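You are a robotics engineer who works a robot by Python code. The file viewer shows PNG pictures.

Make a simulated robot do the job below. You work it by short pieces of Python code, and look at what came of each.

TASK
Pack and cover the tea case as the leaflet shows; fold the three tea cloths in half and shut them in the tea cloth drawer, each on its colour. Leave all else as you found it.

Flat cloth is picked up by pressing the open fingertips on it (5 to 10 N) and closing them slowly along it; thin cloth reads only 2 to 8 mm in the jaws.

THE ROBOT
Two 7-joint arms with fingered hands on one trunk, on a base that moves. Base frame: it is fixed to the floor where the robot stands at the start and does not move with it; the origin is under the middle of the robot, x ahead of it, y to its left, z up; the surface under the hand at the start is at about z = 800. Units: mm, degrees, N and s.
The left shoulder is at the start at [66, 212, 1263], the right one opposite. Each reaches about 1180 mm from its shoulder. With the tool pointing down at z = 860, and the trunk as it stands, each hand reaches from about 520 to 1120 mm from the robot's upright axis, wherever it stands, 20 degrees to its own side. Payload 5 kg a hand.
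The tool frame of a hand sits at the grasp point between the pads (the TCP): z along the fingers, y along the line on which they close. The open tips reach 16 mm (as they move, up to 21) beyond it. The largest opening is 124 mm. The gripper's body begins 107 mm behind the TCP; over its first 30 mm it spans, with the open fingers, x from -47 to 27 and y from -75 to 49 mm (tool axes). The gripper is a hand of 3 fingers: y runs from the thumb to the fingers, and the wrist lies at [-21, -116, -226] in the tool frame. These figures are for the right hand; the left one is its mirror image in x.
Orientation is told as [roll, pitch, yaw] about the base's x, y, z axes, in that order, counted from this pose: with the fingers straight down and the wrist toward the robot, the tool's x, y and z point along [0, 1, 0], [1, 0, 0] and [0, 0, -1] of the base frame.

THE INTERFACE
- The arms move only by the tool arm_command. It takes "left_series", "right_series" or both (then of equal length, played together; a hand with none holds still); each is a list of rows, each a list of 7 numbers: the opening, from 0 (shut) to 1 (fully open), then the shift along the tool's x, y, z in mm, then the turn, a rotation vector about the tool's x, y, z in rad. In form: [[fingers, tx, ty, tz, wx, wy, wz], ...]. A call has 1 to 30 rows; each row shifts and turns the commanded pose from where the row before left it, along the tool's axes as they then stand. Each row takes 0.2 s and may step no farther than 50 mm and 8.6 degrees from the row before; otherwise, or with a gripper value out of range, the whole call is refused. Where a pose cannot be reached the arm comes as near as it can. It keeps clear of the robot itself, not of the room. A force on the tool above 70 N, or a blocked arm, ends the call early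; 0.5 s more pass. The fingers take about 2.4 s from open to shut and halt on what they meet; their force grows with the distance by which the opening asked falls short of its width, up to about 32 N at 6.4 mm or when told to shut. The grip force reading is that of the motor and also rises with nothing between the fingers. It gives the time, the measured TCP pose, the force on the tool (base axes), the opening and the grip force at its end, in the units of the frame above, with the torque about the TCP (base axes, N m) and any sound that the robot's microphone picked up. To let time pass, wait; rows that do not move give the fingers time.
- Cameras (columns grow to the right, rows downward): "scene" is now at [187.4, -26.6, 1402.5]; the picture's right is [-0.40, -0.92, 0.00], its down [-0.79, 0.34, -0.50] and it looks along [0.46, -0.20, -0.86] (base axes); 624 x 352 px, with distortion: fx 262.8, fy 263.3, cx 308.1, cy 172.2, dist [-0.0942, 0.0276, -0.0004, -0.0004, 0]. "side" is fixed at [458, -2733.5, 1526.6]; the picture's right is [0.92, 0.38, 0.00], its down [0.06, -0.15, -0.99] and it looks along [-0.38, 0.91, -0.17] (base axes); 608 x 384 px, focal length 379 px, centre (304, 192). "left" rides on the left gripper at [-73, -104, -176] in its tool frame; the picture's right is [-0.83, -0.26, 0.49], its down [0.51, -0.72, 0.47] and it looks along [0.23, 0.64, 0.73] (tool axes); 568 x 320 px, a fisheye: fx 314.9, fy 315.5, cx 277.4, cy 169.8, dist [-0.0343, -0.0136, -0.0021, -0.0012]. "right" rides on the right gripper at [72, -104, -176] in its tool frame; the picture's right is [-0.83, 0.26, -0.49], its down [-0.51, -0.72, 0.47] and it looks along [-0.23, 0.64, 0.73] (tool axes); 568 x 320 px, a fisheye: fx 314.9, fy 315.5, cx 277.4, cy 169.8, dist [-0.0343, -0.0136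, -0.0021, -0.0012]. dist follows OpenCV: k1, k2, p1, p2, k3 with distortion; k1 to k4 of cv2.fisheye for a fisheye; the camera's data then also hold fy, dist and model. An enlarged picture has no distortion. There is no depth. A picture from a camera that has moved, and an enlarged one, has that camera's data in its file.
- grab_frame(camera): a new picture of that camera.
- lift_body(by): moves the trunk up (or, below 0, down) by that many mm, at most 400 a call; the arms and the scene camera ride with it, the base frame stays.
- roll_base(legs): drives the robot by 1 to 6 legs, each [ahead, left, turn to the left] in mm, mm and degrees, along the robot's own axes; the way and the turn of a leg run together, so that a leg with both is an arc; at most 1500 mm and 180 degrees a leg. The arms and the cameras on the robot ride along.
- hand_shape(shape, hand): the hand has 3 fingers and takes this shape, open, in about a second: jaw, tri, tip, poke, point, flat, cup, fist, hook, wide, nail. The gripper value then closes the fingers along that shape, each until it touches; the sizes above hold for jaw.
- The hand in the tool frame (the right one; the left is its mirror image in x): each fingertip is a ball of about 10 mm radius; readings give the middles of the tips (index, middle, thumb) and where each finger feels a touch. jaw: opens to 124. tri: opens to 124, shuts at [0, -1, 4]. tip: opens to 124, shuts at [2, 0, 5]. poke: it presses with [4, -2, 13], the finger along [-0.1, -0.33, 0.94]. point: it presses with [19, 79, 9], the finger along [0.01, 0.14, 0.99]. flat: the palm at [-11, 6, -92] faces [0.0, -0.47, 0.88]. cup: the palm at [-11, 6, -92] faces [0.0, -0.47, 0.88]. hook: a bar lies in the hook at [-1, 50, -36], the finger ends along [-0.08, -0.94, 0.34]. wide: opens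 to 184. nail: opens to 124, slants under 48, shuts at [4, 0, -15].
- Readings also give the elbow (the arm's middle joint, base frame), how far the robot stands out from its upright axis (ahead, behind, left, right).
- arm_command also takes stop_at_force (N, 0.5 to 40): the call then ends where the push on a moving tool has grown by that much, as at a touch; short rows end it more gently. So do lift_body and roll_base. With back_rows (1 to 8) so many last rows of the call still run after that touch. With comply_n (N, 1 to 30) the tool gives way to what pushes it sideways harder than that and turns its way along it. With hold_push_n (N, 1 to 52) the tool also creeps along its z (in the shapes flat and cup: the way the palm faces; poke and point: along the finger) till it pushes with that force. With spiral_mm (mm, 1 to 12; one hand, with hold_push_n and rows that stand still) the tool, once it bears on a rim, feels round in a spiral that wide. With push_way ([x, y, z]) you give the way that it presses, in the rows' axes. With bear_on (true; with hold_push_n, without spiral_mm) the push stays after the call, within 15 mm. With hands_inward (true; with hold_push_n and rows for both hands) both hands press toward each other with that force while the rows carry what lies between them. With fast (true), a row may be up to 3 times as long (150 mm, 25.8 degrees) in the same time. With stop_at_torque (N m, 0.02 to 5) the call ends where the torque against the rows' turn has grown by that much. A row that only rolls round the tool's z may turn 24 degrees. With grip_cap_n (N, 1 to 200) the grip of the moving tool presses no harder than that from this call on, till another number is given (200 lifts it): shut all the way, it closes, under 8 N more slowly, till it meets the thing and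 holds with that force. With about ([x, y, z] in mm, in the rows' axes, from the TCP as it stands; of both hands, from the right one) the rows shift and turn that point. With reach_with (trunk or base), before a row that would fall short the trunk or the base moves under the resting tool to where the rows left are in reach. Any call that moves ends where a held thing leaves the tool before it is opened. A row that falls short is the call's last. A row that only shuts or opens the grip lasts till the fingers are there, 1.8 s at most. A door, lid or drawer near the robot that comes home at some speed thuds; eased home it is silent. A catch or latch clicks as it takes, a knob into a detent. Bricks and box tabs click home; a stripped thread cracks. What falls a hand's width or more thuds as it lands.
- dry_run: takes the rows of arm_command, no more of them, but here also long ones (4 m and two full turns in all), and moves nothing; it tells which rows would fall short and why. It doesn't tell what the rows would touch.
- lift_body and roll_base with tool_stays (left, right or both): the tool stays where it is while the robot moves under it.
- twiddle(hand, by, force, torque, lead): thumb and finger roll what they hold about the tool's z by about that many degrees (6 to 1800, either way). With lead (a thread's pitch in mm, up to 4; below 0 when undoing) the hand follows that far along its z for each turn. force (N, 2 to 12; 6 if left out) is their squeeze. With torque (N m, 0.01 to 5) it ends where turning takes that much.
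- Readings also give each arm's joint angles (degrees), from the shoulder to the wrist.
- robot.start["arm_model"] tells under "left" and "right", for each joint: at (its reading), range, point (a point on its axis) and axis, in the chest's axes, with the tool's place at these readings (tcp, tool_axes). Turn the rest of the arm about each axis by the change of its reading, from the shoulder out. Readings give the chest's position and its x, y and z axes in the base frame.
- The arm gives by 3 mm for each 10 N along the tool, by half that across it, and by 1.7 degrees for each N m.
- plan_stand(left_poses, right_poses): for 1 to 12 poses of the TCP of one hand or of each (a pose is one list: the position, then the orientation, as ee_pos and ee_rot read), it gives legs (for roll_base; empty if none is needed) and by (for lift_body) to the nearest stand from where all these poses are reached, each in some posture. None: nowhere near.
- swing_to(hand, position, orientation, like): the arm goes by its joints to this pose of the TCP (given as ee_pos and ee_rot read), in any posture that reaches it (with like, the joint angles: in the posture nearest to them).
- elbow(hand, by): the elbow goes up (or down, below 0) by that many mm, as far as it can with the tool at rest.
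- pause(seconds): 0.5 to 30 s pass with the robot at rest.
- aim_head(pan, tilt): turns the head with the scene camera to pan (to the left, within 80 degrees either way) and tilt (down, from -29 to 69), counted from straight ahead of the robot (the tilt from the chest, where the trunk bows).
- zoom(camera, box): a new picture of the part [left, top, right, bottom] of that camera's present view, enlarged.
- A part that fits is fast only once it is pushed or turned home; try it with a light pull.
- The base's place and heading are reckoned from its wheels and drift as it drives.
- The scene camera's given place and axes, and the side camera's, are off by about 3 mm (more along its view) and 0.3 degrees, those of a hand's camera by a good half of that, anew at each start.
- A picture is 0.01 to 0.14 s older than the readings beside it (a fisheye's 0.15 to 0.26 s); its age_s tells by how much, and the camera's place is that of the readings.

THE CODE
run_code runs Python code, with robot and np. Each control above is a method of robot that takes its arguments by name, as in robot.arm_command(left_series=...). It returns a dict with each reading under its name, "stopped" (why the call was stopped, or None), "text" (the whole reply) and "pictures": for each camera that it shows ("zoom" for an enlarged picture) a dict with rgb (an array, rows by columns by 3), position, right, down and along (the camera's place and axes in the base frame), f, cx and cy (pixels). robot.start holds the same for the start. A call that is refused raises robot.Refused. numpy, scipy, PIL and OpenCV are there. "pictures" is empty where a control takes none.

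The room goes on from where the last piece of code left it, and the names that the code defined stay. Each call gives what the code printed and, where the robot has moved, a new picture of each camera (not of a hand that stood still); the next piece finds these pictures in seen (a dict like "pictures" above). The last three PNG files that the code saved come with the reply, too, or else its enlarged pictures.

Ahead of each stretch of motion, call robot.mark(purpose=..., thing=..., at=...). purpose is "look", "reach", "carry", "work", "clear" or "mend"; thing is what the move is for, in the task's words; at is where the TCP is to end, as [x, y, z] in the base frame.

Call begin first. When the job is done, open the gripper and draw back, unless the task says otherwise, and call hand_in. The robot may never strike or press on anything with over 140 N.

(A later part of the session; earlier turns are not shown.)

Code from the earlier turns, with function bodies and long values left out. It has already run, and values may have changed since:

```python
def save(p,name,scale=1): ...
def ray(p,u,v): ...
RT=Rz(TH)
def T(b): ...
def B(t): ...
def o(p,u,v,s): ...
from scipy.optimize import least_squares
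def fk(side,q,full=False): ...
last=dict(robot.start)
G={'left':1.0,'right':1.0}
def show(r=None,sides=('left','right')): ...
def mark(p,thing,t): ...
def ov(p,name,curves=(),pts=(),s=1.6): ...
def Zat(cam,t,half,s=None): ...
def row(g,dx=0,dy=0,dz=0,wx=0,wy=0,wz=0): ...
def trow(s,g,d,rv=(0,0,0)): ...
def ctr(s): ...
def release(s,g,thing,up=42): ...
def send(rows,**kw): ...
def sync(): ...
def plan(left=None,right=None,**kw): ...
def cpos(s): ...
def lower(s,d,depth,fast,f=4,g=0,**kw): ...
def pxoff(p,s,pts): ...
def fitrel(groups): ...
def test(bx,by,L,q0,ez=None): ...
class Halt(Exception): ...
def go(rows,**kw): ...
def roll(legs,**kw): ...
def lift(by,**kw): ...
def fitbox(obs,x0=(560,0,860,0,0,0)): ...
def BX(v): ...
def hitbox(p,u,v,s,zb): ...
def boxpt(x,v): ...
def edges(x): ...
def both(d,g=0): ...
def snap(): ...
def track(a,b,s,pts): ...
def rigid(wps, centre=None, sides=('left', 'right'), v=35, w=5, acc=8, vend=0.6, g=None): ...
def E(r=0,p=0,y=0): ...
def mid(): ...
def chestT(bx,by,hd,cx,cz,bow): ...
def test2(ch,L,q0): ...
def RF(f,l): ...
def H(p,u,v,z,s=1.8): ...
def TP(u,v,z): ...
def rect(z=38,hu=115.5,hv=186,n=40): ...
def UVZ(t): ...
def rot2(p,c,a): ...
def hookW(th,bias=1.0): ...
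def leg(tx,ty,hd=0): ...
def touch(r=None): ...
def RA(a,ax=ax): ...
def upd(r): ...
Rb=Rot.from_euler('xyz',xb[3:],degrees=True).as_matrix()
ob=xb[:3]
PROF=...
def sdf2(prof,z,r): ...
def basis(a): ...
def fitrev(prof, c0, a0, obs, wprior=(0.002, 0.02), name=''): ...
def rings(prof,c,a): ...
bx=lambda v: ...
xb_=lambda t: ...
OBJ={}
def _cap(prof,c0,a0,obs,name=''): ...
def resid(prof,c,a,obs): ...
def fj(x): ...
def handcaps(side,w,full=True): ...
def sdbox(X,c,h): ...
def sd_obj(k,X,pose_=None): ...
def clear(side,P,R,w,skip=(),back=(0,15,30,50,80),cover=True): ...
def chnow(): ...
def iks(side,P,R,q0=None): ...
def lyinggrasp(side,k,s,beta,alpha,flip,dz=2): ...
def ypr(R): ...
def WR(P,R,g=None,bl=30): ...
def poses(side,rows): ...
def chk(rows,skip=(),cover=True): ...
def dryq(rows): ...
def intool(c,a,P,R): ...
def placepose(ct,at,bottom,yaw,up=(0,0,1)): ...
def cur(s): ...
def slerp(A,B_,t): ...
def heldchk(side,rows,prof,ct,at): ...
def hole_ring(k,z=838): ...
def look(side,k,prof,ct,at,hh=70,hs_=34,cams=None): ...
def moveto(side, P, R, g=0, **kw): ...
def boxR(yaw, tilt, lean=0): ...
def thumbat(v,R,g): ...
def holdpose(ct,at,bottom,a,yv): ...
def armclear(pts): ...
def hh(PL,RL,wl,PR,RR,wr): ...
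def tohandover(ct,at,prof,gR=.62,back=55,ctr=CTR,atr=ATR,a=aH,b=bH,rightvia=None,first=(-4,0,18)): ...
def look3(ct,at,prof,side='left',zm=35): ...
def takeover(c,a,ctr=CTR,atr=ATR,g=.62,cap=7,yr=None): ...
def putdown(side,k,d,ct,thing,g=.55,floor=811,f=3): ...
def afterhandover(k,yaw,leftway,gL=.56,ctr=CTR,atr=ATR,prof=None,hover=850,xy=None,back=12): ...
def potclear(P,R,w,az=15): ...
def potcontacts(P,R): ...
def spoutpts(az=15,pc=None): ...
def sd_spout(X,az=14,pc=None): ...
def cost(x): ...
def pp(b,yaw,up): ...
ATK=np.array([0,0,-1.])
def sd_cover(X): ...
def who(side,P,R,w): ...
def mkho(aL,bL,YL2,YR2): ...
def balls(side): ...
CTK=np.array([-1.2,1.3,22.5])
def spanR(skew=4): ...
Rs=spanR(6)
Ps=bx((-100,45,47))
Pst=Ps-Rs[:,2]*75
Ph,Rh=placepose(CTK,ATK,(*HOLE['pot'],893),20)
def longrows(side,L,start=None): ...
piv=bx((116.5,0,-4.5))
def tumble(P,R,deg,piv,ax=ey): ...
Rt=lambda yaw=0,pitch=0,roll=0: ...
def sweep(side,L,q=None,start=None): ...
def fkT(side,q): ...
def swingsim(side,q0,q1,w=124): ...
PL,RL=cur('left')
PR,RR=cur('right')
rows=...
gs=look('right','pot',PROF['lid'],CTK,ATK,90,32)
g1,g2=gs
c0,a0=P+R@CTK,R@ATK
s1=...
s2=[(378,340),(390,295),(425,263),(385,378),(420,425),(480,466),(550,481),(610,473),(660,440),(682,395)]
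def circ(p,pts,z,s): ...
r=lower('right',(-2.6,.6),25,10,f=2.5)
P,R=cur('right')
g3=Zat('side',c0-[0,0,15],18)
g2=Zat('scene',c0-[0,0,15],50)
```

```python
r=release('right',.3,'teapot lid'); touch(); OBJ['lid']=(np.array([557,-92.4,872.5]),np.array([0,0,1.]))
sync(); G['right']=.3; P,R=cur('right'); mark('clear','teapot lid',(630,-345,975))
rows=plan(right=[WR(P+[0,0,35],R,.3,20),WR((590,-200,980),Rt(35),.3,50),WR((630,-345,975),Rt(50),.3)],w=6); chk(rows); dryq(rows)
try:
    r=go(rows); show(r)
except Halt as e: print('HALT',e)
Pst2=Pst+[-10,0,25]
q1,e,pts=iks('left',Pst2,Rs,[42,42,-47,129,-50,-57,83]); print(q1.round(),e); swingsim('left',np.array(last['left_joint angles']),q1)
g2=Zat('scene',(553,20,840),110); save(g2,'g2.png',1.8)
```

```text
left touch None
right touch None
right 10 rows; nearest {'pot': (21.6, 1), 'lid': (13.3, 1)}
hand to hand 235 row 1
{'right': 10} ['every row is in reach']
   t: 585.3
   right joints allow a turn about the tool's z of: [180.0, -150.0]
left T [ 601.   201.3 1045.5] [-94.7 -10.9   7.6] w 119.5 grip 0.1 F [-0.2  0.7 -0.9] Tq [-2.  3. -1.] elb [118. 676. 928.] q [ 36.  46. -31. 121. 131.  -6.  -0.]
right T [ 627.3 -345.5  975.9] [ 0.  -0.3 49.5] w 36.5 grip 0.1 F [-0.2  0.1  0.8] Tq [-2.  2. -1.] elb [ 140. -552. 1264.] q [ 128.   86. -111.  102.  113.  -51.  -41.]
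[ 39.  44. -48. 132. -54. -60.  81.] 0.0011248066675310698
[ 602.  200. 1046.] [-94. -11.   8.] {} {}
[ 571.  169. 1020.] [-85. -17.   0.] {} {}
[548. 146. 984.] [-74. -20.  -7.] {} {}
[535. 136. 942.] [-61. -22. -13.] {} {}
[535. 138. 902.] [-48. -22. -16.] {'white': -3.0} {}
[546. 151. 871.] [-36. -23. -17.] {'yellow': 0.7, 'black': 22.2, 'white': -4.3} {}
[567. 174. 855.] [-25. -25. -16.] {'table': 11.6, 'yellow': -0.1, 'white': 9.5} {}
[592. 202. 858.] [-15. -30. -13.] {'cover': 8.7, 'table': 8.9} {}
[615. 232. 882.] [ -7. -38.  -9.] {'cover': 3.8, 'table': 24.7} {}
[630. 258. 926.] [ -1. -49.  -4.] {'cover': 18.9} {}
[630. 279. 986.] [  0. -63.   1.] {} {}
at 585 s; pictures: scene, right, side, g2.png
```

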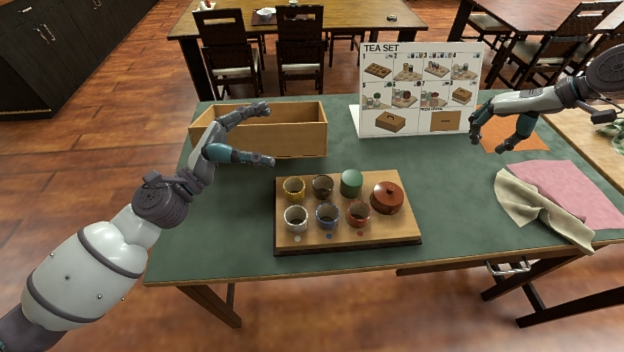

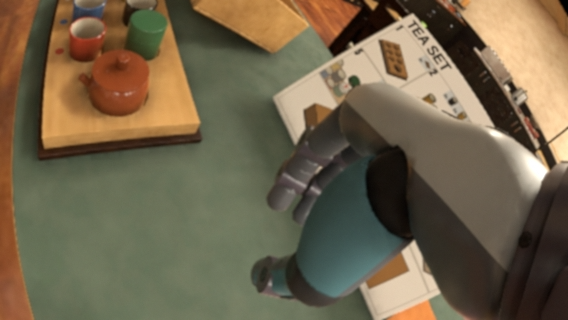

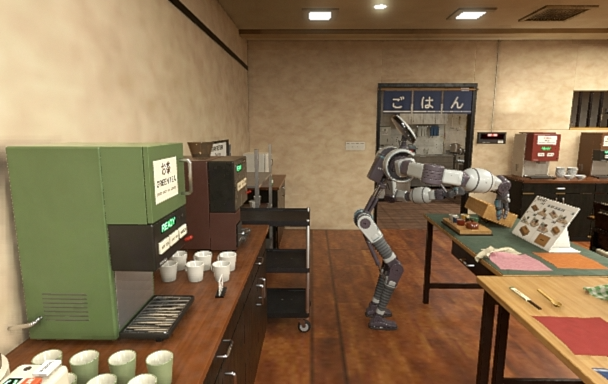

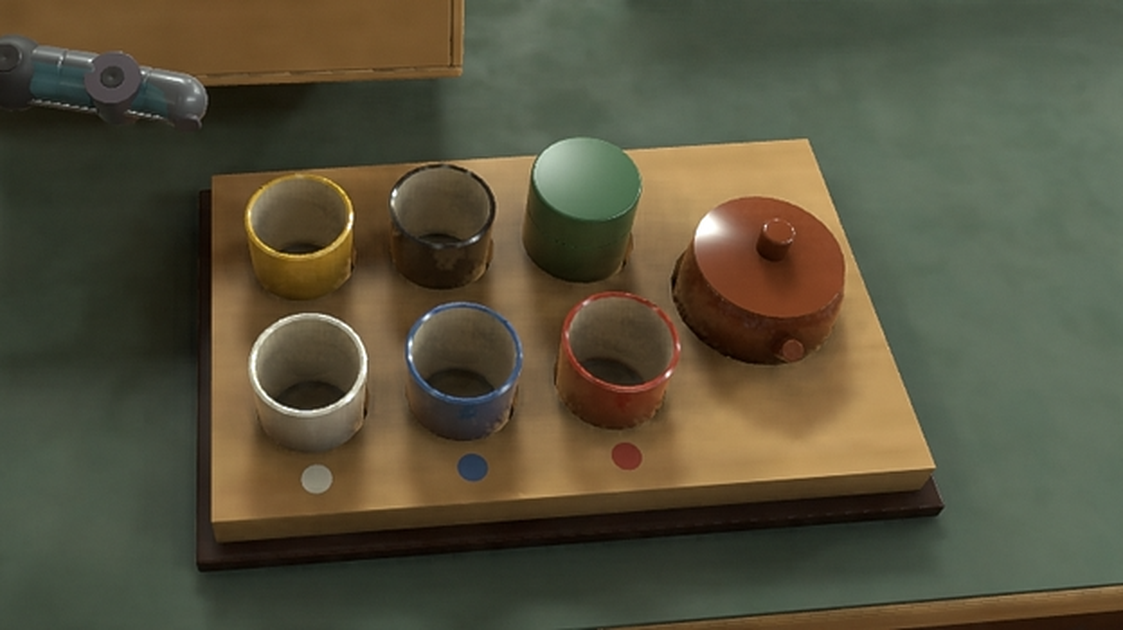

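```python
sync(); G['left']=1.; PL,RL=cur('left')
tail=[(Ps,Rs,1.)]
for d in (23,46,69): P,R=tumble(Ps,Rs,d,piv); tail.append((P-[d*1.5,0,0],R,1.))
for name,L in {'a':[(np.array([590,190,1035.]),Rt(-22,-12,-70),1.),(np.array([590,200,1020.]),Rt(-28,-12,-35),1.),(np.array([605,240,1010.]),Rt(-12,-30,-8),1.),(Pst,Rs,1.)],
               'b':[(np.array([595,190,1035.]),Rt(-12,-12,-72),1.),(np.array([600,200,1020.]),Rt(-18,-15,-38),1.),(np.array([612,240,1005.]),Rt(-10,-33,-10),1.),(Pst,Rs,1.)]}.items():
    print(name); sweep('left',L)
    print(robot.dry_run(left_series=longrows('left',L+tail))['text'].split('\n')[0])
```

```text
a
[ 590.  190. 1035.] [-70. -12. -22.] [ 61.  54. -47. 114. 123. -32.   6.] 0.0 [ 215.  720. 1030.] [ 556.  440. 1067.] {}
[ 590.  200. 1020.] [-35. -12. -28.] [ 78.  58. -60. 123.  80. -39.  34.] 0.0 [ 251.  742. 1112.] [ 527.  400. 1165.] {}
[ 605.  240. 1010.] [ -8. -30. -12.] [ 65.  55. -54. 139.  13. -61.  66.] 0.0 [ 225.  727. 1049.] [ 410.  335. 1143.] {}
[640. 279. 961.] [  0. -63.   1.] [ 43.  46. -54. 128. -57. -62.  87.] 0.0 [151. 669. 932.] [386. 294. 960.] {}
every row is in reach
b
[ 595.  190. 1035.] [-72. -12. -12.] [ 64.  59. -55. 118. 121. -15.  11.] 0.0 [ 205.  744. 1064.] [ 520.  432. 1059.] {}
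[ 600.  200. 1020.] [-38. -15. -18.] [ 83.  61. -68. 126.  61. -31.  56.] 0.0 [ 243.  755. 1135.] [ 501.  396. 1149.] {}
[ 612.  240. 1005.] [-10. -33. -10.] [ 69.  57. -61. 138.   5. -58.  74.] 0.0 [ 227.  737. 1070.] [ 410.  337. 1125.] {}
[640. 279. 961.] [  0. -63.   1.] [ 50.  49. -63. 128. -56. -67.  91.] 0.0 [180. 686. 963.] [386. 294. 960.] {}
every row is in reach
at 585 s; pictures: scene, side
```

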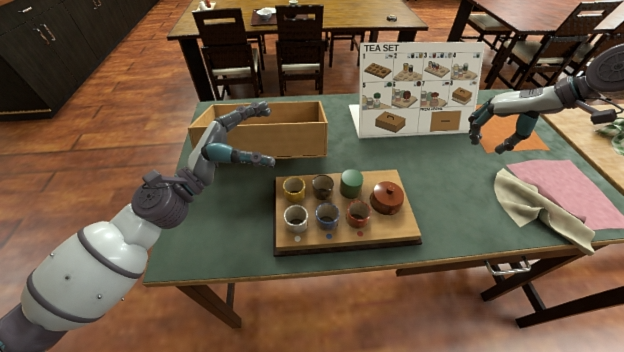

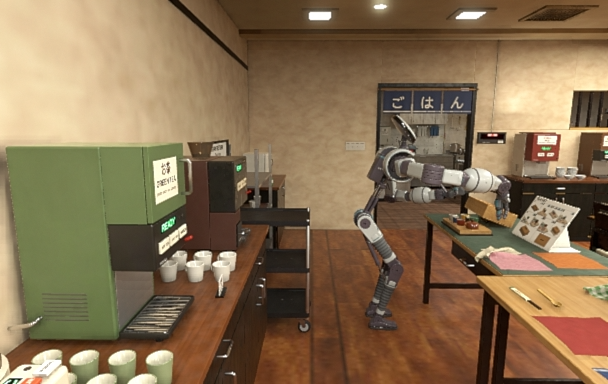

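```python
rows=plan(left=[WR((590,190,1035),Rt(-22,-12,-70),1.,15),WR((590,200,1020),Rt(-28,-12,-35),1.,15),WR((605,240,1010),Rt(-12,-30,-8),1.,20),WR(Pst,Rs,1.)],w=7); chk(rows); dryq(rows)
mark('reach','tea case cover',Ps)
try:
    r=go(rows); show(r,('left',))
except Halt as e: print('HALT',e)
def boxedges(o_,R_,x=(-112.5,116),y=(-184,184),z=(-4.5,100)):
    out=[]; u=np.linspace(0,1,30)[:,None]
    C=lambda i,j,k: np.array([x[i],y[j],z[k]],float)
    for a in (0,1):
        for b in (0,1):
            for p,q in ((C(0,a,b),C(1,a,b)),(C(a,0,b),C(a,1,b)),(C(a,b,0),C(a,b,1))): out+=[B(o_+R_@v) for v in p+(q-p)*u]
    return np.array(out)
g1=Zat('left',bx((-112,20,48)),120); ov(g1,'g1.png',[boxedges(ob,Rb)])
g2=Zat('scene',bx((-60,-40,48)),85); ov(g2,'g2.png',[boxedges(ob,Rb)],s=1.8)
g3=Zat('side',bx((0,-184,30)),32); ov(g3,'g3.png',[boxedges(ob,Rb)],s=1.8)
```

```text
left 24 rows; nearest {}
hand to hand 440 row 8
{'left': 24} ['every row is in reach']
   t: 590.6
   left joints allow a turn about the tool's z of: [290.0, -180.0]
left T [641.1 279.9 961.4] [  0.2 -62.8   1.5] w 119.5 grip 0.0 F [-0.4 -0.4 -0.7] Tq [ 4. -4.  1.] elb [171. 681. 950.] q [ 48.  48. -60. 128. -56. -65.  90.]
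at 591 s; pictures: scene, left, side, g1.png, g2.png, g3.png
```

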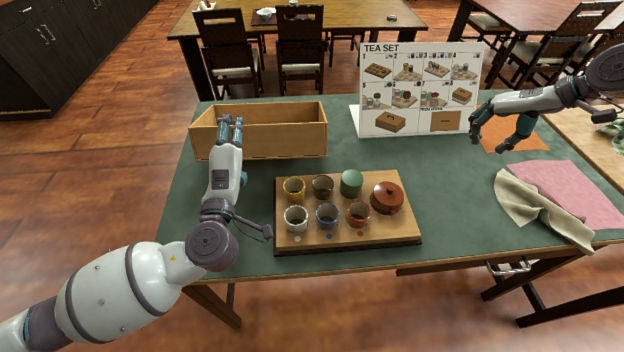

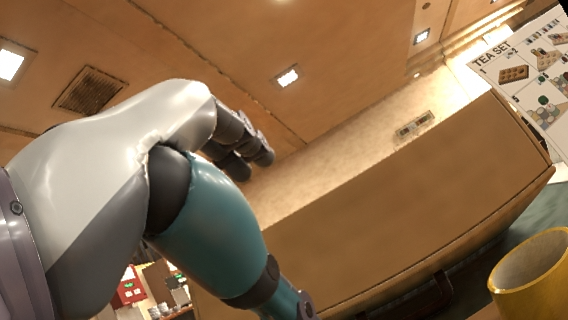

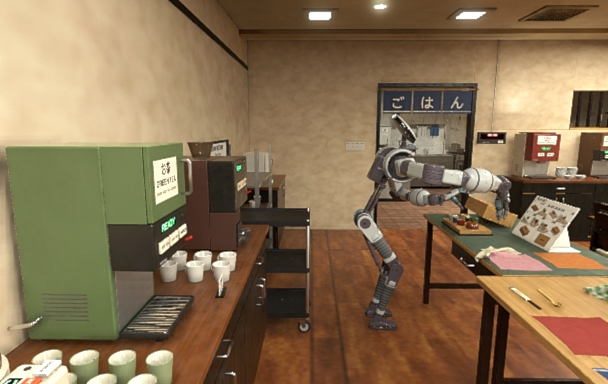

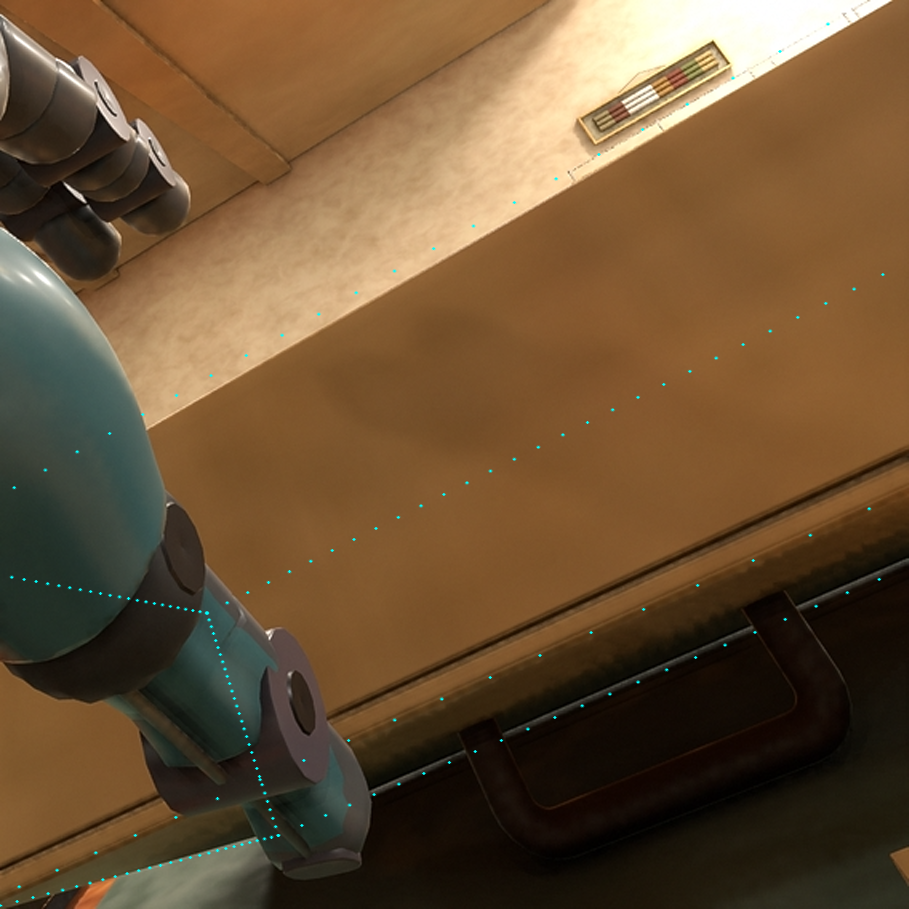

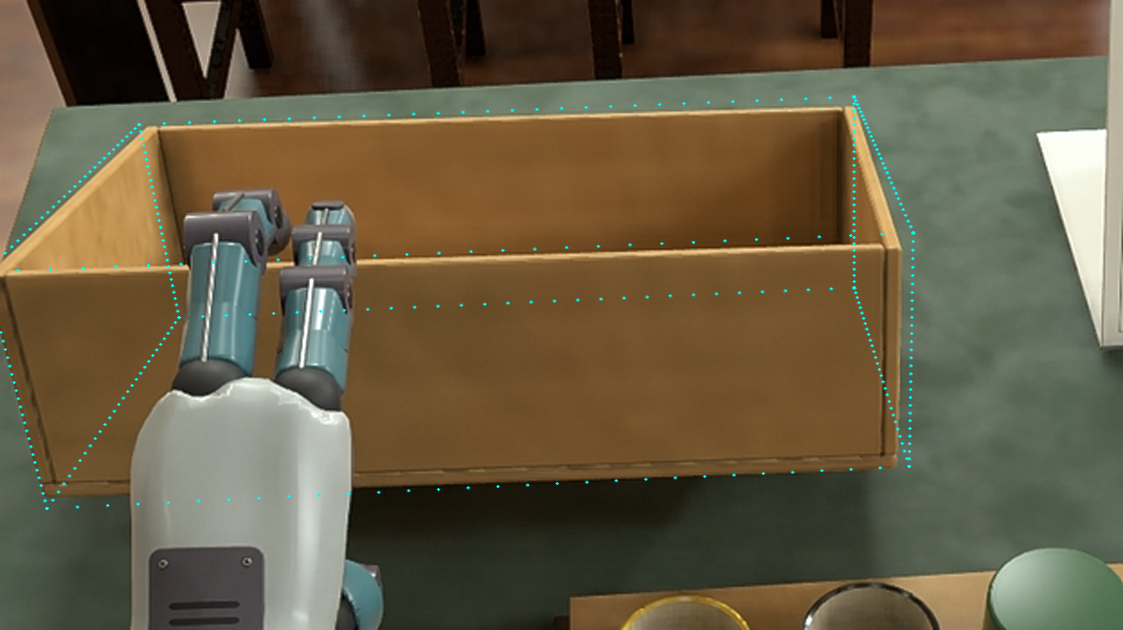

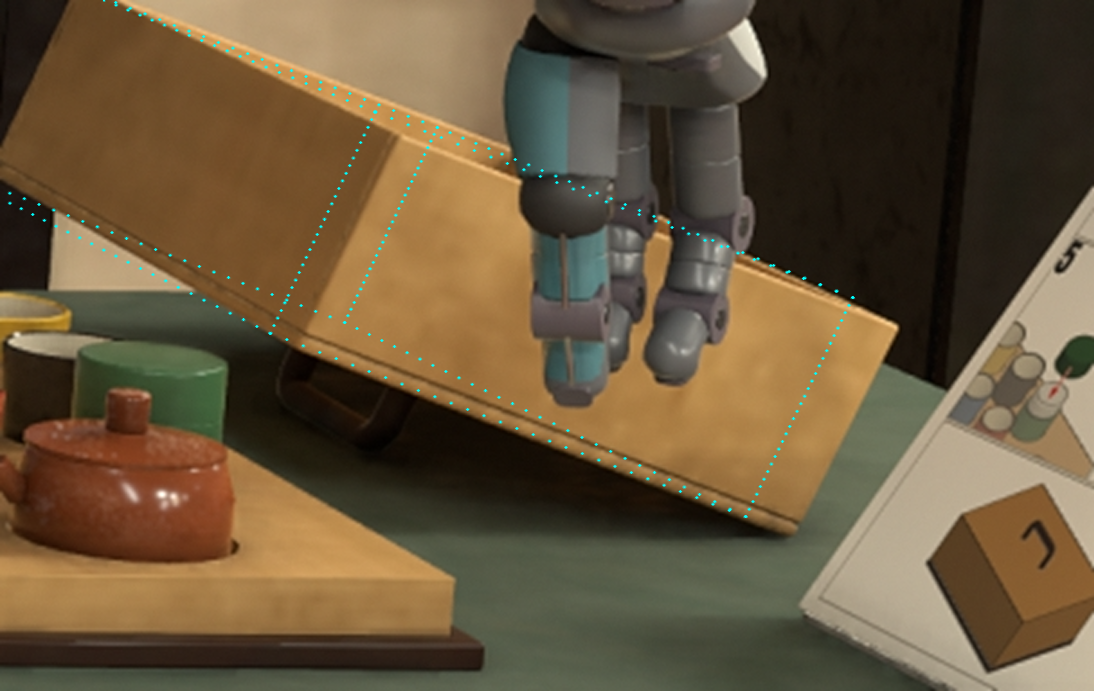

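```python
Rs=spanR(4.5); Ps=bx((-98,42,47.5)); print(clear('left',Ps,Rs,119,back=(0,)),who('left',Ps,Rs,119))
sync(); G['left']=1.
rows=plan(left=[WR(Ps-Rs[:,2]*35,Rs,1.,8),WR(Ps,Rs,1.)],v=14,acc=5); chk(rows); dryq(rows)
r=send(rows,stop_at_force=3); show(r,('left',)); touch(); P,R=cur('left'); print('to go',R.T@(Ps-P))
if not r['stopped']:
    r=go({'left':[row(0)]*7},grip_cap_n=22); show(r,('left',)); touch(); print(last['left_fingertips'])
g1=Zat('left',bx((-112,35,48)),120); save(g1,'g1.png',1.6)
g3=Zat('side',bx((-112,42,48)),25); save(g3,'g3.png',1.8)
```

```text
{'cover': 7.3, 'white': 16.9} {0: 12.3, 1: 15.4, 2: 7.3, 3: 16.1, 4: 65.5, 5: 65.5, 6: 147.3}
left 9 rows; nearest {'cover': (9.6, 6), 'white': (16.9, 9)}
hand to hand 499 row 9
{'left': 9} ['every row is in reach']
   t: 594.1
   left joints allow a turn about the tool's z of: [310.0, -180.0]
left T [707.6 277.6 925.8] [ -0.1 -64.6   1.7] w 119.5 grip 0.0 F [ 0.6 -0.4 -0.1] Tq [1. 2. 2.] elb [201. 653. 937.] q [ 51.  43. -60. 117. -60. -60.  96.]
left touch None
right touch None
to go [0.7 1.2 0.4]
   t: 597.3
   left joints allow a turn about the tool's z of: [310.0, -180.0]
left T [707.2 277.9 925.3] [  0.1 -64.2   1.6] w 86.8 grip 21.8 F [-0.6 -0.3 -0.2] Tq [-2. 21. -3.] elb [202. 655. 942.] q [ 51.  43. -60. 117. -59. -60.  96.]
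left touch [[-10.4, 45.2, -13.0], [16.5, 45.4, -13.4], [-0.7, -56.0, -6.6]]
right touch None
[[-8.3, 44.4, 3.1], [15.5, 36.3, 4.4], [-0.2, -65.0, 4.4]]
at 597 s; pictures: scene, left, side, g1.png, g3.png
```

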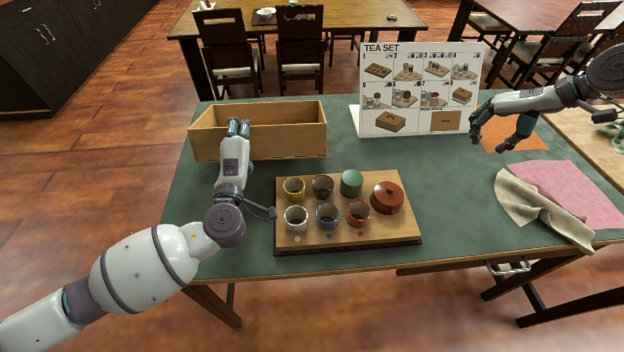

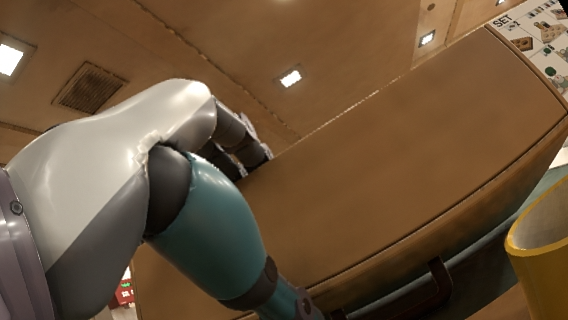

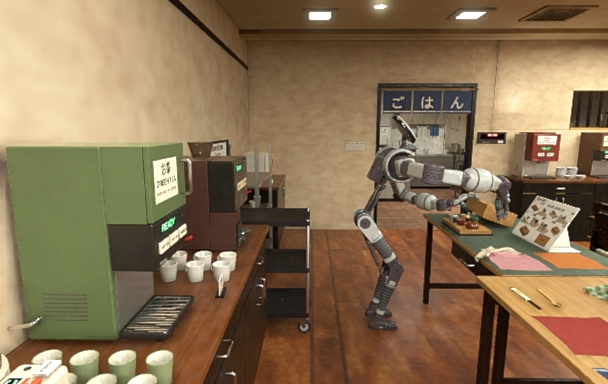

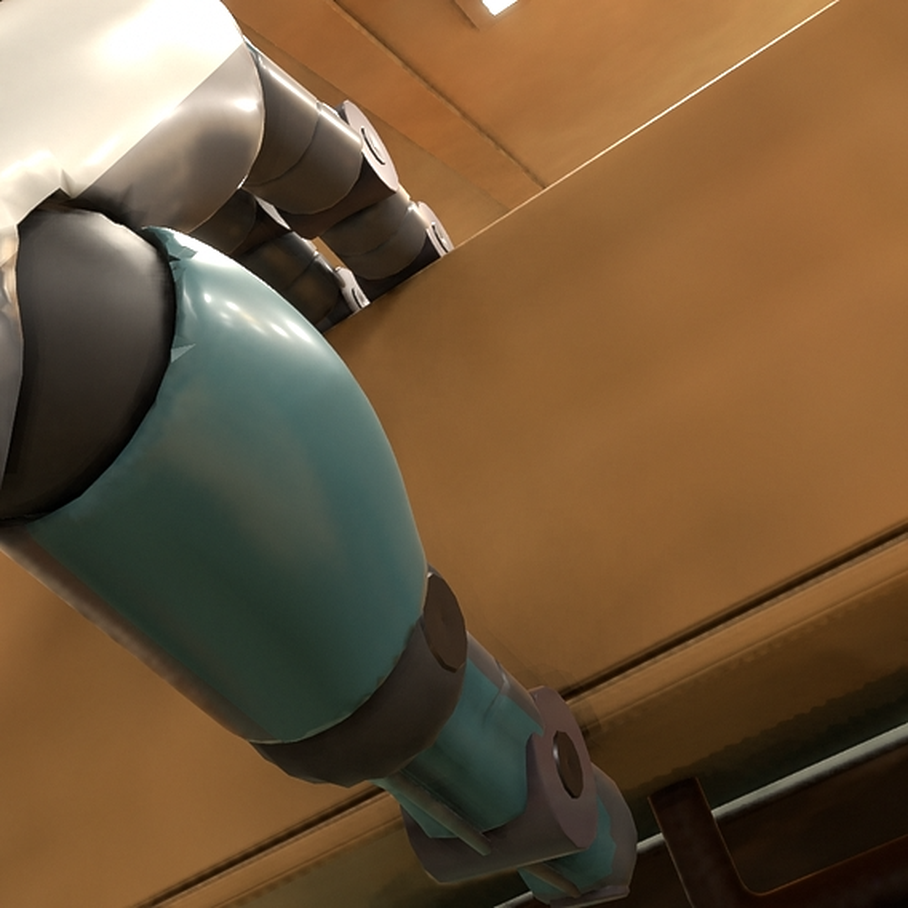

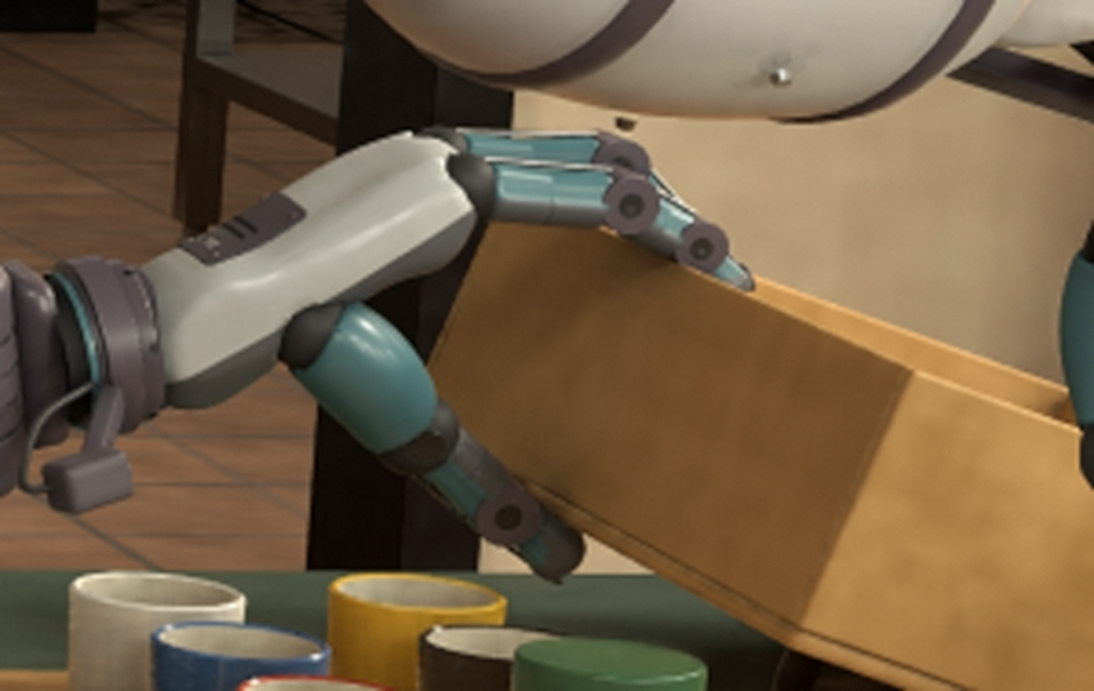

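```python
sync(); G['left']=0; P0,R0c=cur('left'); piv=bx((115,0,-3)); piv[2]=800; ey=np.array([Rb[0,1],Rb[1,1],0]); ey/=np.linalg.norm(ey)
ang=np.degrees(np.arccos(-Rb[2,0])); print(ang,piv)
wps=[]
for d in np.linspace(0,ang,9)[1:]:
    P,R=tumble(P0,R0c,d,piv,ey); wps.append(WR(P,R,0,12))
rows=plan(left=wps,v=16,w=4,acc=5); dryq(rows); Pend=P
mark('work','tea case cover',Pend)
try:
    r=go({'left':rows['left'][:10]}); show(r,('left',)); touch()
    if last['left_grip_force']<15 or np.linalg.norm(last['left_force'])>15: raise Halt('check')
    r=go({'left':rows['left'][10:]}); show(r,('left',)); touch()
except Halt as e: print('HALT',e)
g3=Zat('side',(900,238,930),40); save(g3,'g3.png',1.8)
```

```text
68.98767922277057 [890.3 241.3 800. ]
{'left': 21} ['every row is in reach']
   t: 599.8
   left joints allow a turn about the tool's z of: [240.0, -120.0]
left T [ 810.6  279.3 1007.6] [  0.3 -30.    1.1] w 86.3 grip 22.3 F [ 0.1 -0.1 -4.6] Tq [ 0. 12. -1.] elb [ 340.  642. 1042.] q [ 77.  40. -57. 112.   8. -69.  62.]
left touch [[-9.7, 44.6, -13.1], [16.2, 44.6, -12.9], [-0.2, -56.6, -4.9]]
right touch None
Traceback (most recent call last):
  File "code253", line 10, in <module>
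    if last['left_grip_force']<15 or np.linalg.norm(last['left_force'])>15: raise Halt('check')
                                                    ~~~~^^^^^^^^^^^^^^
KeyError: 'left_force'
at 600 s; pictures: scene, left, side
```

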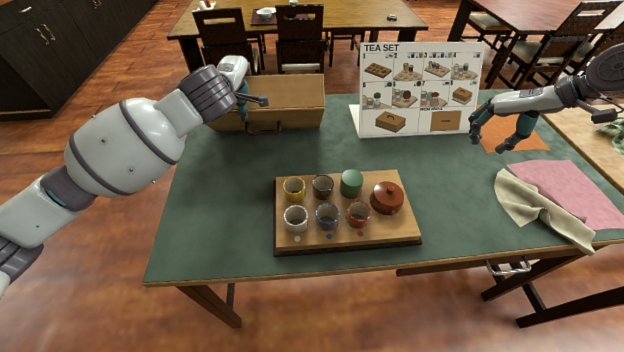

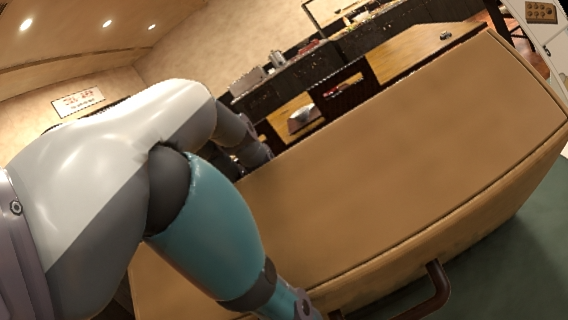

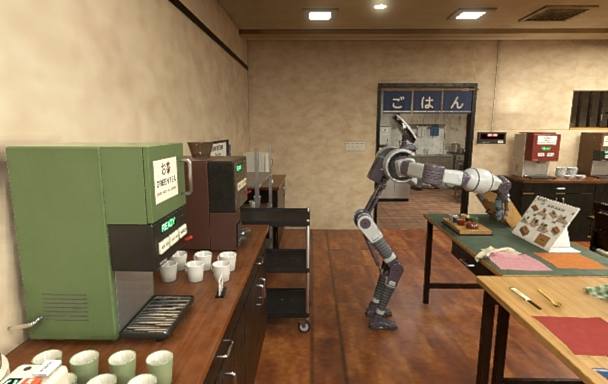

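```python
print([k for k in last if k.startswith('left')])
try:
    r=go({'left':rows['left'][10:]}); show(r,('left',)); touch()
except Halt as e: print('HALT',e)
g3=Zat('side',(900,238,930),40); save(g3,'g3.png',1.8)
g2=Zat('scene',(890,238,900),85); save(g2,'g2.png',1.8)
```

```text
['left_ee_pos', 'left_ee_rot', 'left_contact_force', 'left_ft_torque', 'left_width', 'left_grip_force', 'left_shape', 'left_fingertips', 'left_joint angles', 'left_elbow', "left joints allow a turn about the tool's z of", 'left_mean force', 'left_touch']
   t: 602.5
   left joints allow a turn about the tool's z of: [80.0, -90.0]
left T [ 939.4  281.6 1020.2] [0.2 4.3 1.3] w 86.2 grip 22.5 F [ 0.1 -1.   1.3] Tq [-6. -4. -5.] elb [ 467.  511. 1139.] q [ 97.  22. -56.  67.  44. -80.  34.]
left touch [[-11.0, 45.0, -13.5], [16.1, 44.7, -14.7], [0.1, -56.4, -5.5]]
right touch None
at 603 s; pictures: scene, left, side, g3.png, g2.png
```

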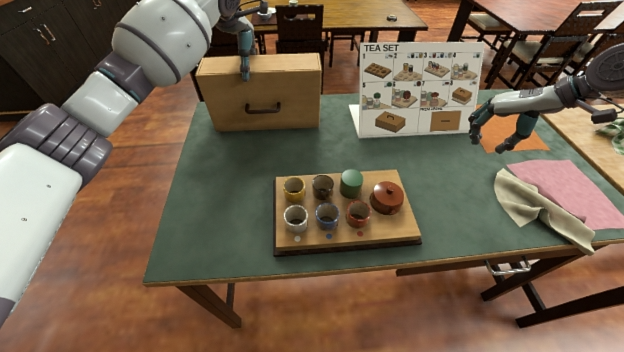

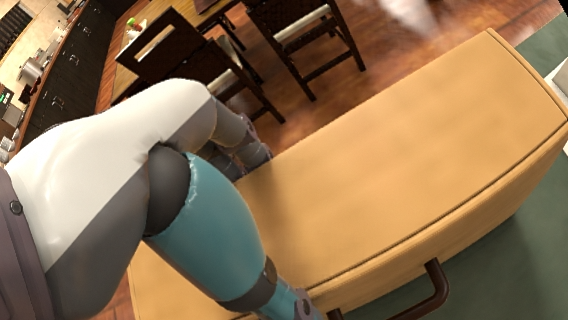

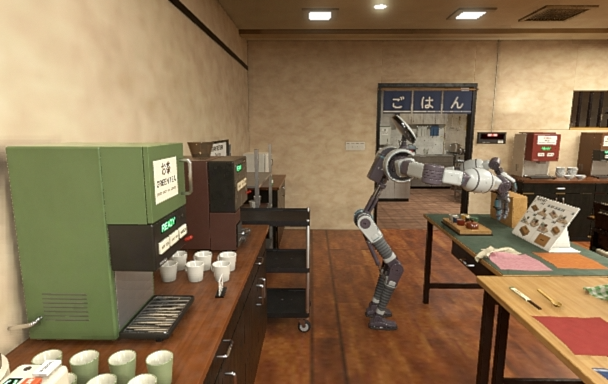

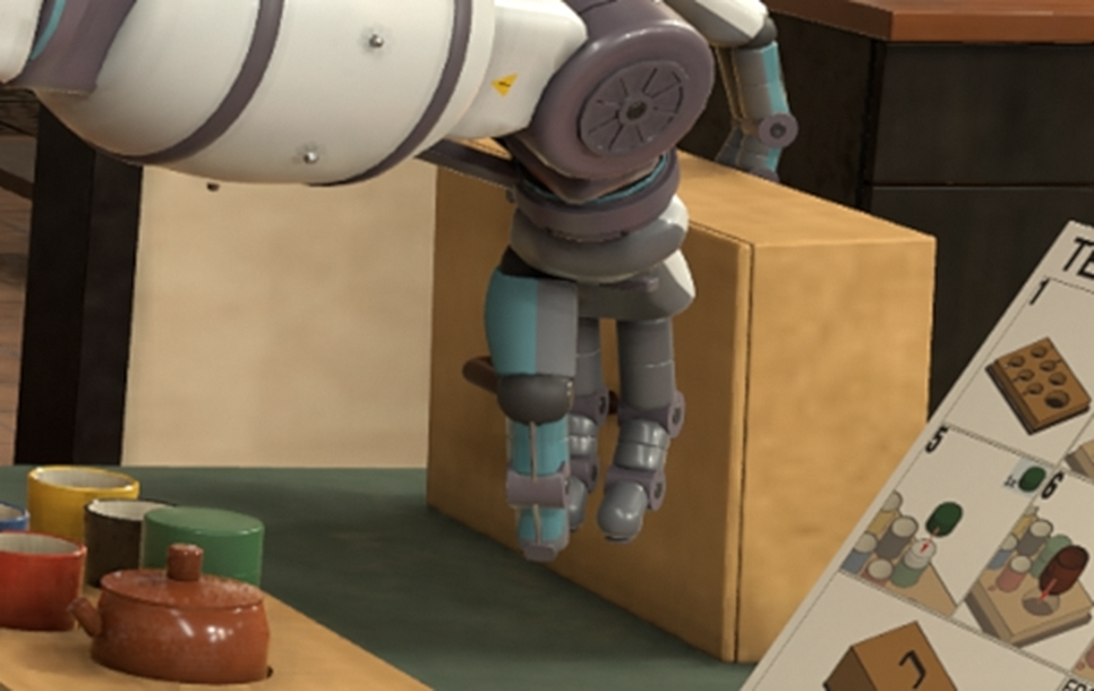

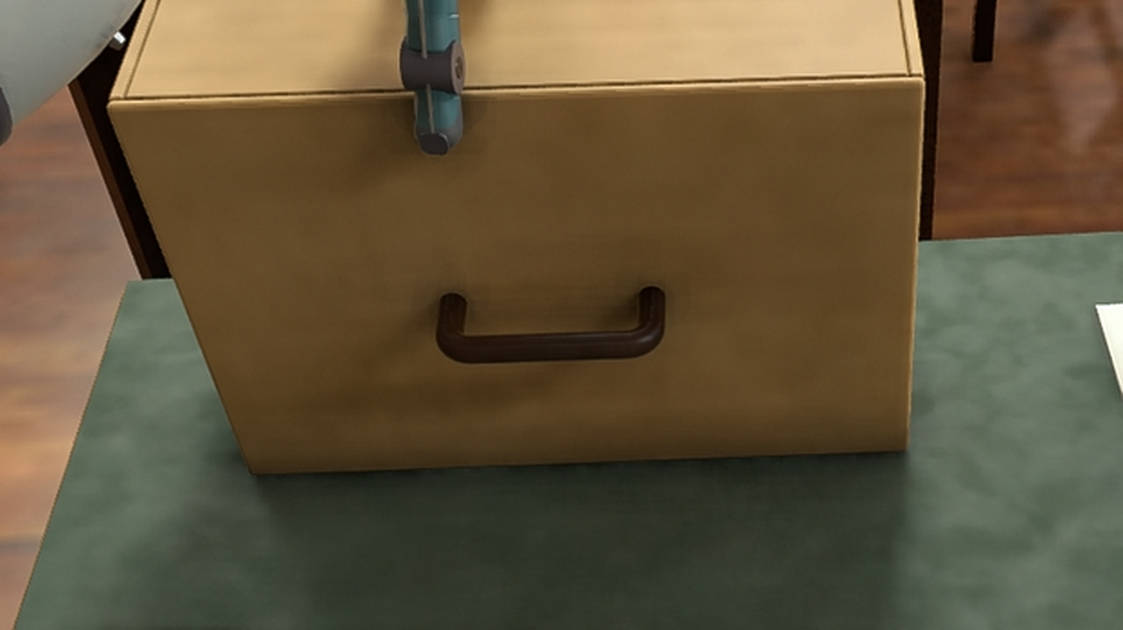

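```python
cor=[(108,103),(923,78),(252,474),(907,450)]
bl,br=H(g2,252,474,800),H(g2,907,450,800); print(bl,br,np.linalg.norm(bl-br))
eyc=(bl-br)/np.linalg.norm(bl-br); nx=np.cross(eyc,[0,0,1]); print('yaw',np.degrees(np.arctan2(nx[1],nx[0])))
def onplane(p,u,v,p0,n,s=1.8):
    O,D=ray(*o(p,u,v,s)); O=T(O); D=T(D); return O+D*((p0-O)@n)/(D@n)
for u,v in [(108,103),(923,78),(452,303),(651,296)]: print(onplane(g2,u,v,bl,nx))
for u,v in [(470,350),(550,347),(635,344)]: print('bar',onplane(g2,u,v,bl-36.5*nx,nx))
P,R=cur('left'); print('thumb contact',P+R@[0,-56.4,-5.5],'rim',P+R@[0,45,-14])
```

```text
[898.3 428.1 800. ] [903.6  62.2 800. ] 366.00011421096457
yaw 0.8218860595217081
[ 898.2  433.3 1021.6]
[ 903.6   61.7 1022.4]
[900.2 298.2 908.1]
[901.6 197.  908.4]
bar [863.8 285.8 905.9]
bar [864.4 246.2 906.1]
bar [865.  204.  906.1]
thumb contact [ 883.6  280.4 1029.9] rim [ 985.3  282.6 1030.8]
at 603 s; pictures: none, as the robot has not moved
```

```python
mark('clear','tea case cover',P+[0,0,45])
r=go({'left':[trow('left',0,(4,0,0)),trow('left',0,(3,0,0)),row(1.),row(1.)]}); show(r,('left',)); touch()
g2=Zat('scene',(890,238,915),88); save(g2,'g2.png',1.8)
g3=Zat('side',(900,238,930),40); save(g3,'g3.png',1.8)
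g1=Zat('left',(930,250,1020),130); save(g1,'g1.png',1.6)
```

```text
t: 608.2
   left joints allow a turn about the tool's z of: [70.0, -80.0]
left T [ 945.9  281.2 1019.1] [0.3 4.1 1.5] w 116.9 grip 0.0 F [-0.5  1.   0.9] Tq [ 0. -2.  0.] elb [ 470.  506. 1142.] q [ 97.  21. -56.  65.  44. -79.  33.]
left touch None
right touch None
at 611 s; pictures: scene, left, side, g2.png, g3.png, g1.png
```

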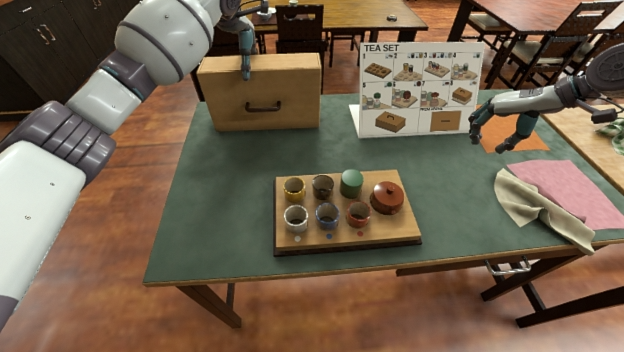

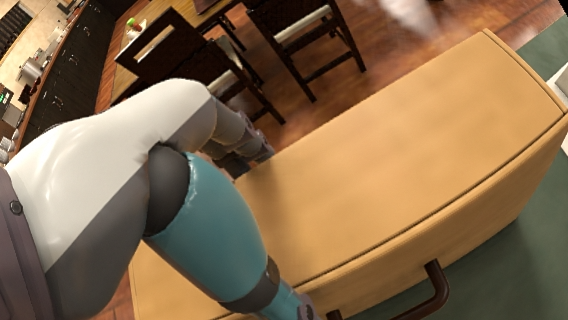

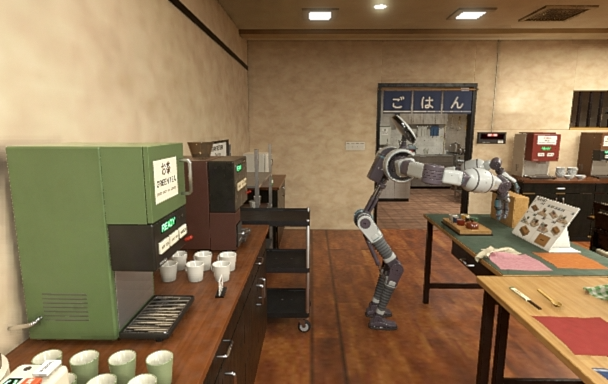

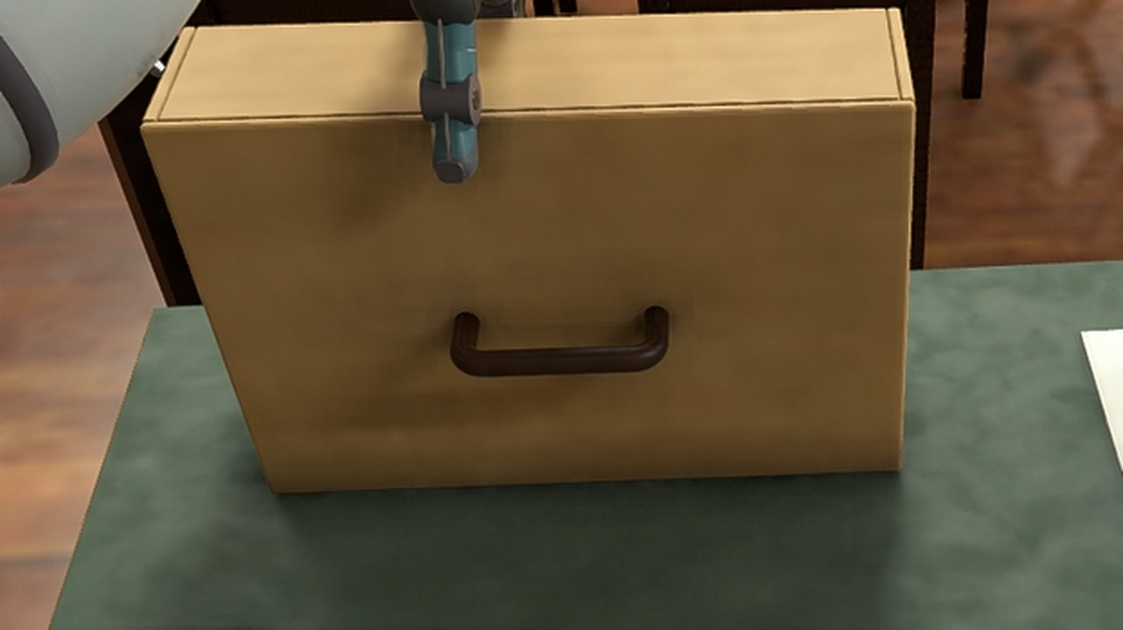

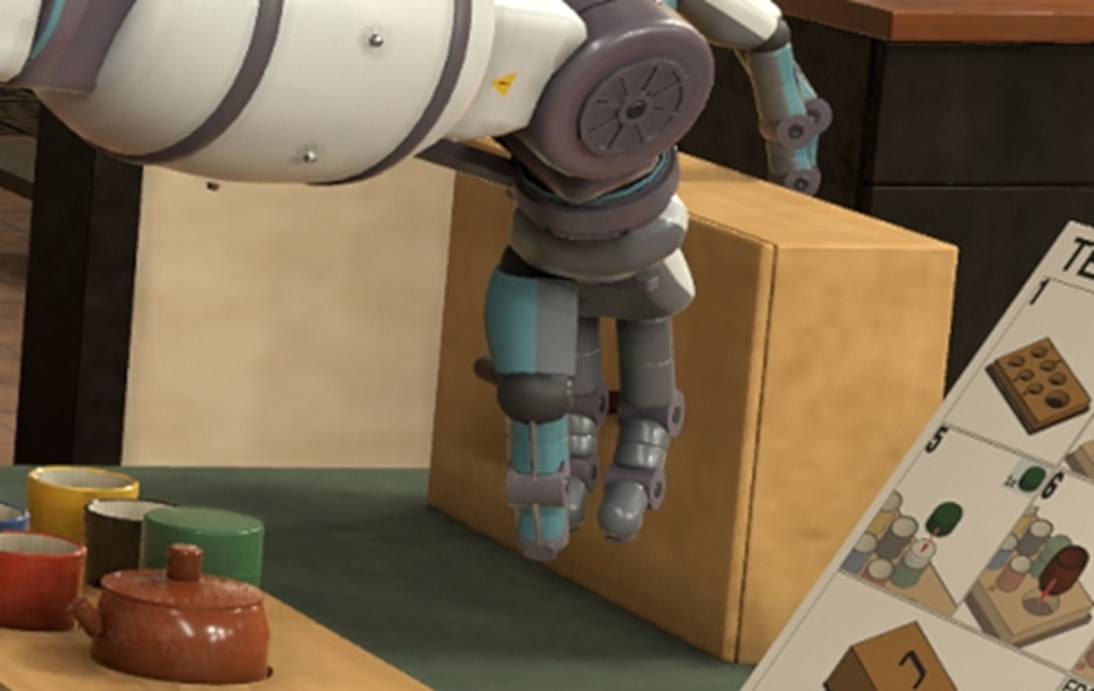

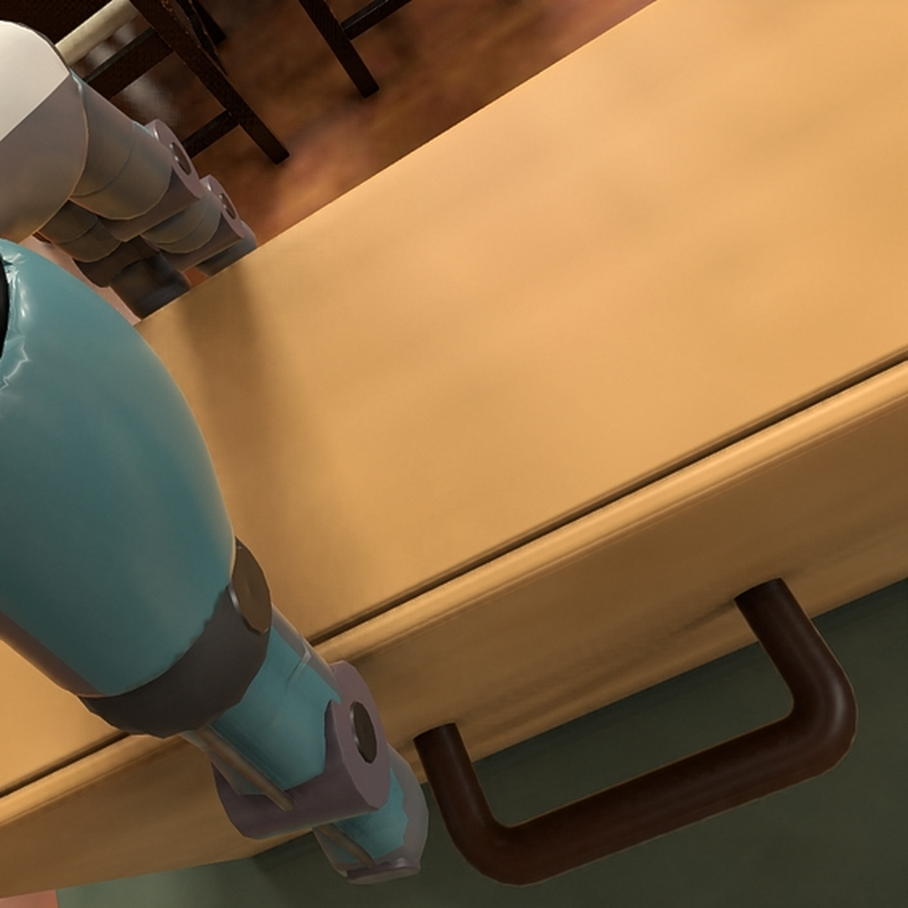

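```python
def tri2(*obs):
    A=np.zeros((3,3)); b=np.zeros(3); rs=[]
    for p,u,v,s in obs:
        O,D=ray(*o(p,u,v,s)); O=T(O); D=T(D); D/=np.linalg.norm(D); M=np.eye(3)-np.outer(D,D); A+=M; b+=M@O; rs.append((M,O))
    X=np.linalg.solve(A,b); return X,max(np.linalg.norm(M@(X-O)) for M,O in rs)
pl_,e1=tri2((g1,434,730,1.6),(g2,465,320,1.8)); pr_,e2=tri2((g1,759,588,1.6),(g2,656,314,1.8)); print(pl_,e1,pr_,e2)
bl,br=H(g2,275,492,800),H(g2,901,469,800); print(bl,br); eyc=(bl-br)/np.linalg.norm(bl-br); nx=np.cross(eyc,[0,0,1])
for u,v in [(141,127),(914,104),(465,320),(656,314)]: print(onplane(g2,u,v,bl,nx))
for u,v in [(490,363),(560,361),(635,358)]: print('bar scene',onplane(g2,u,v,np.array([0,0,912.5]),np.array([0,0,1.])))
for u,v in [(560,848),(680,798),(780,757),(434,730),(759,588)]: print('bar hand',onplane(g1,u,v,np.array([0,0,912.5]),np.array([0,0,1.]),1.6))
for u,v in [(150,317),(400,160),(650,3),(330,660),(900,385)]: print('top hand',onplane(g1,u,v,np.array([0,0,1025]),np.array([0,0,1.]),1.6))
print(last['left_fingertips'])
```

```text
[897.2 295.6 915.9] 0.27475808010074987 [898.7 195.2 915.8] 0.17531566443899851
[899.  426.7 800. ] [904.3  61.1 800. ]
[ 899.   428.8 1026.5]
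[ 904.3   62.2 1027. ]
[900.9 296.7 913.4]
[902.4 195.7 913.2]
bar scene [864.2 280.1 912.5]
bar scene [864.4 244.1 912.5]
bar scene [865.4 205.5 912.5]
bar hand [859.7 274.4 912.5]
bar hand [860.9 239.6 912.5]
bar hand [861.8 212.3 912.5]
bar hand [897.7 296.4 912.5]
bar hand [899.2 194.9 912.5]
top hand [1000.3  296.5 1025. ]
top hand [1002.2  218.4 1025. ]
top hand [1003.8  151.4 1025. ]
top hand [ 900.6  276.9 1025. ]
top hand [ 903.1  162.6 1025. ]
[[-9.3, 71.9, 4.5], [15.5, 71.7, 4.1], [0.5, -73.0, 2.7]]
at 611 s; pictures: none, as the robot has not moved
```

```python
def setcover(o_,R_):
    global ob,Rb; ob,Rb=np.array(o_,float),R_
Rst=E(0,90,0.85); setcover(np.array([898,245.5,913.3])+Rst@[-2,0,4.5],Rst)
BAR=np.array([861.3,245.3,913.3]); Rg=Rt(0.85,-62); Pg=BAR-Rg@[3.5,0,-8.5]; print(Pg,who('left',Pg,Rg,32))
sync(); G['left']=1.; P0,R0c=cur('left')
rows=plan(left=[WR(P0+[2,0,42],R0c,1.,15),WR((850,272,1085),Rt(1,-15),.7,40),WR((775,255,1010),Rt(1,-48),.35,50),WR(Pg-Rg[:,2]*55,Rg,.27)],v=28,w=6); chk(rows); dryq(rows)
q=last['left_joint angles']
for i,(P,R,g) in enumerate(poses('left',rows['left'])):
    q,e,pts=iks('left',P,R,q)
    if armclear(pts) or e>1: print(i+1,armclear(pts),e)
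q,e,pts=iks('left',Pg,Rg,q); print(q.round(),armclear(pts),clear('left',Pg,Rg,32))
```

```text
[868.9 241.9 909.3] {0: 2.3, 1: 2.3, 2: 29.0, 3: 54.2, 4: 84.5, 5: 84.5, 6: 207.4}
left 16 rows; nearest {'cover': (6.3, 1), 'yellow': (23.5, 16)}
hand to hand 442 row 14
{'left': 16} ['every row is in reach']
[ 63.  31. -60.  94. -55. -50.  98.] {} {'cover': 2.3, 'yellow': 17.1}
at 613 s; pictures: scene, side
```

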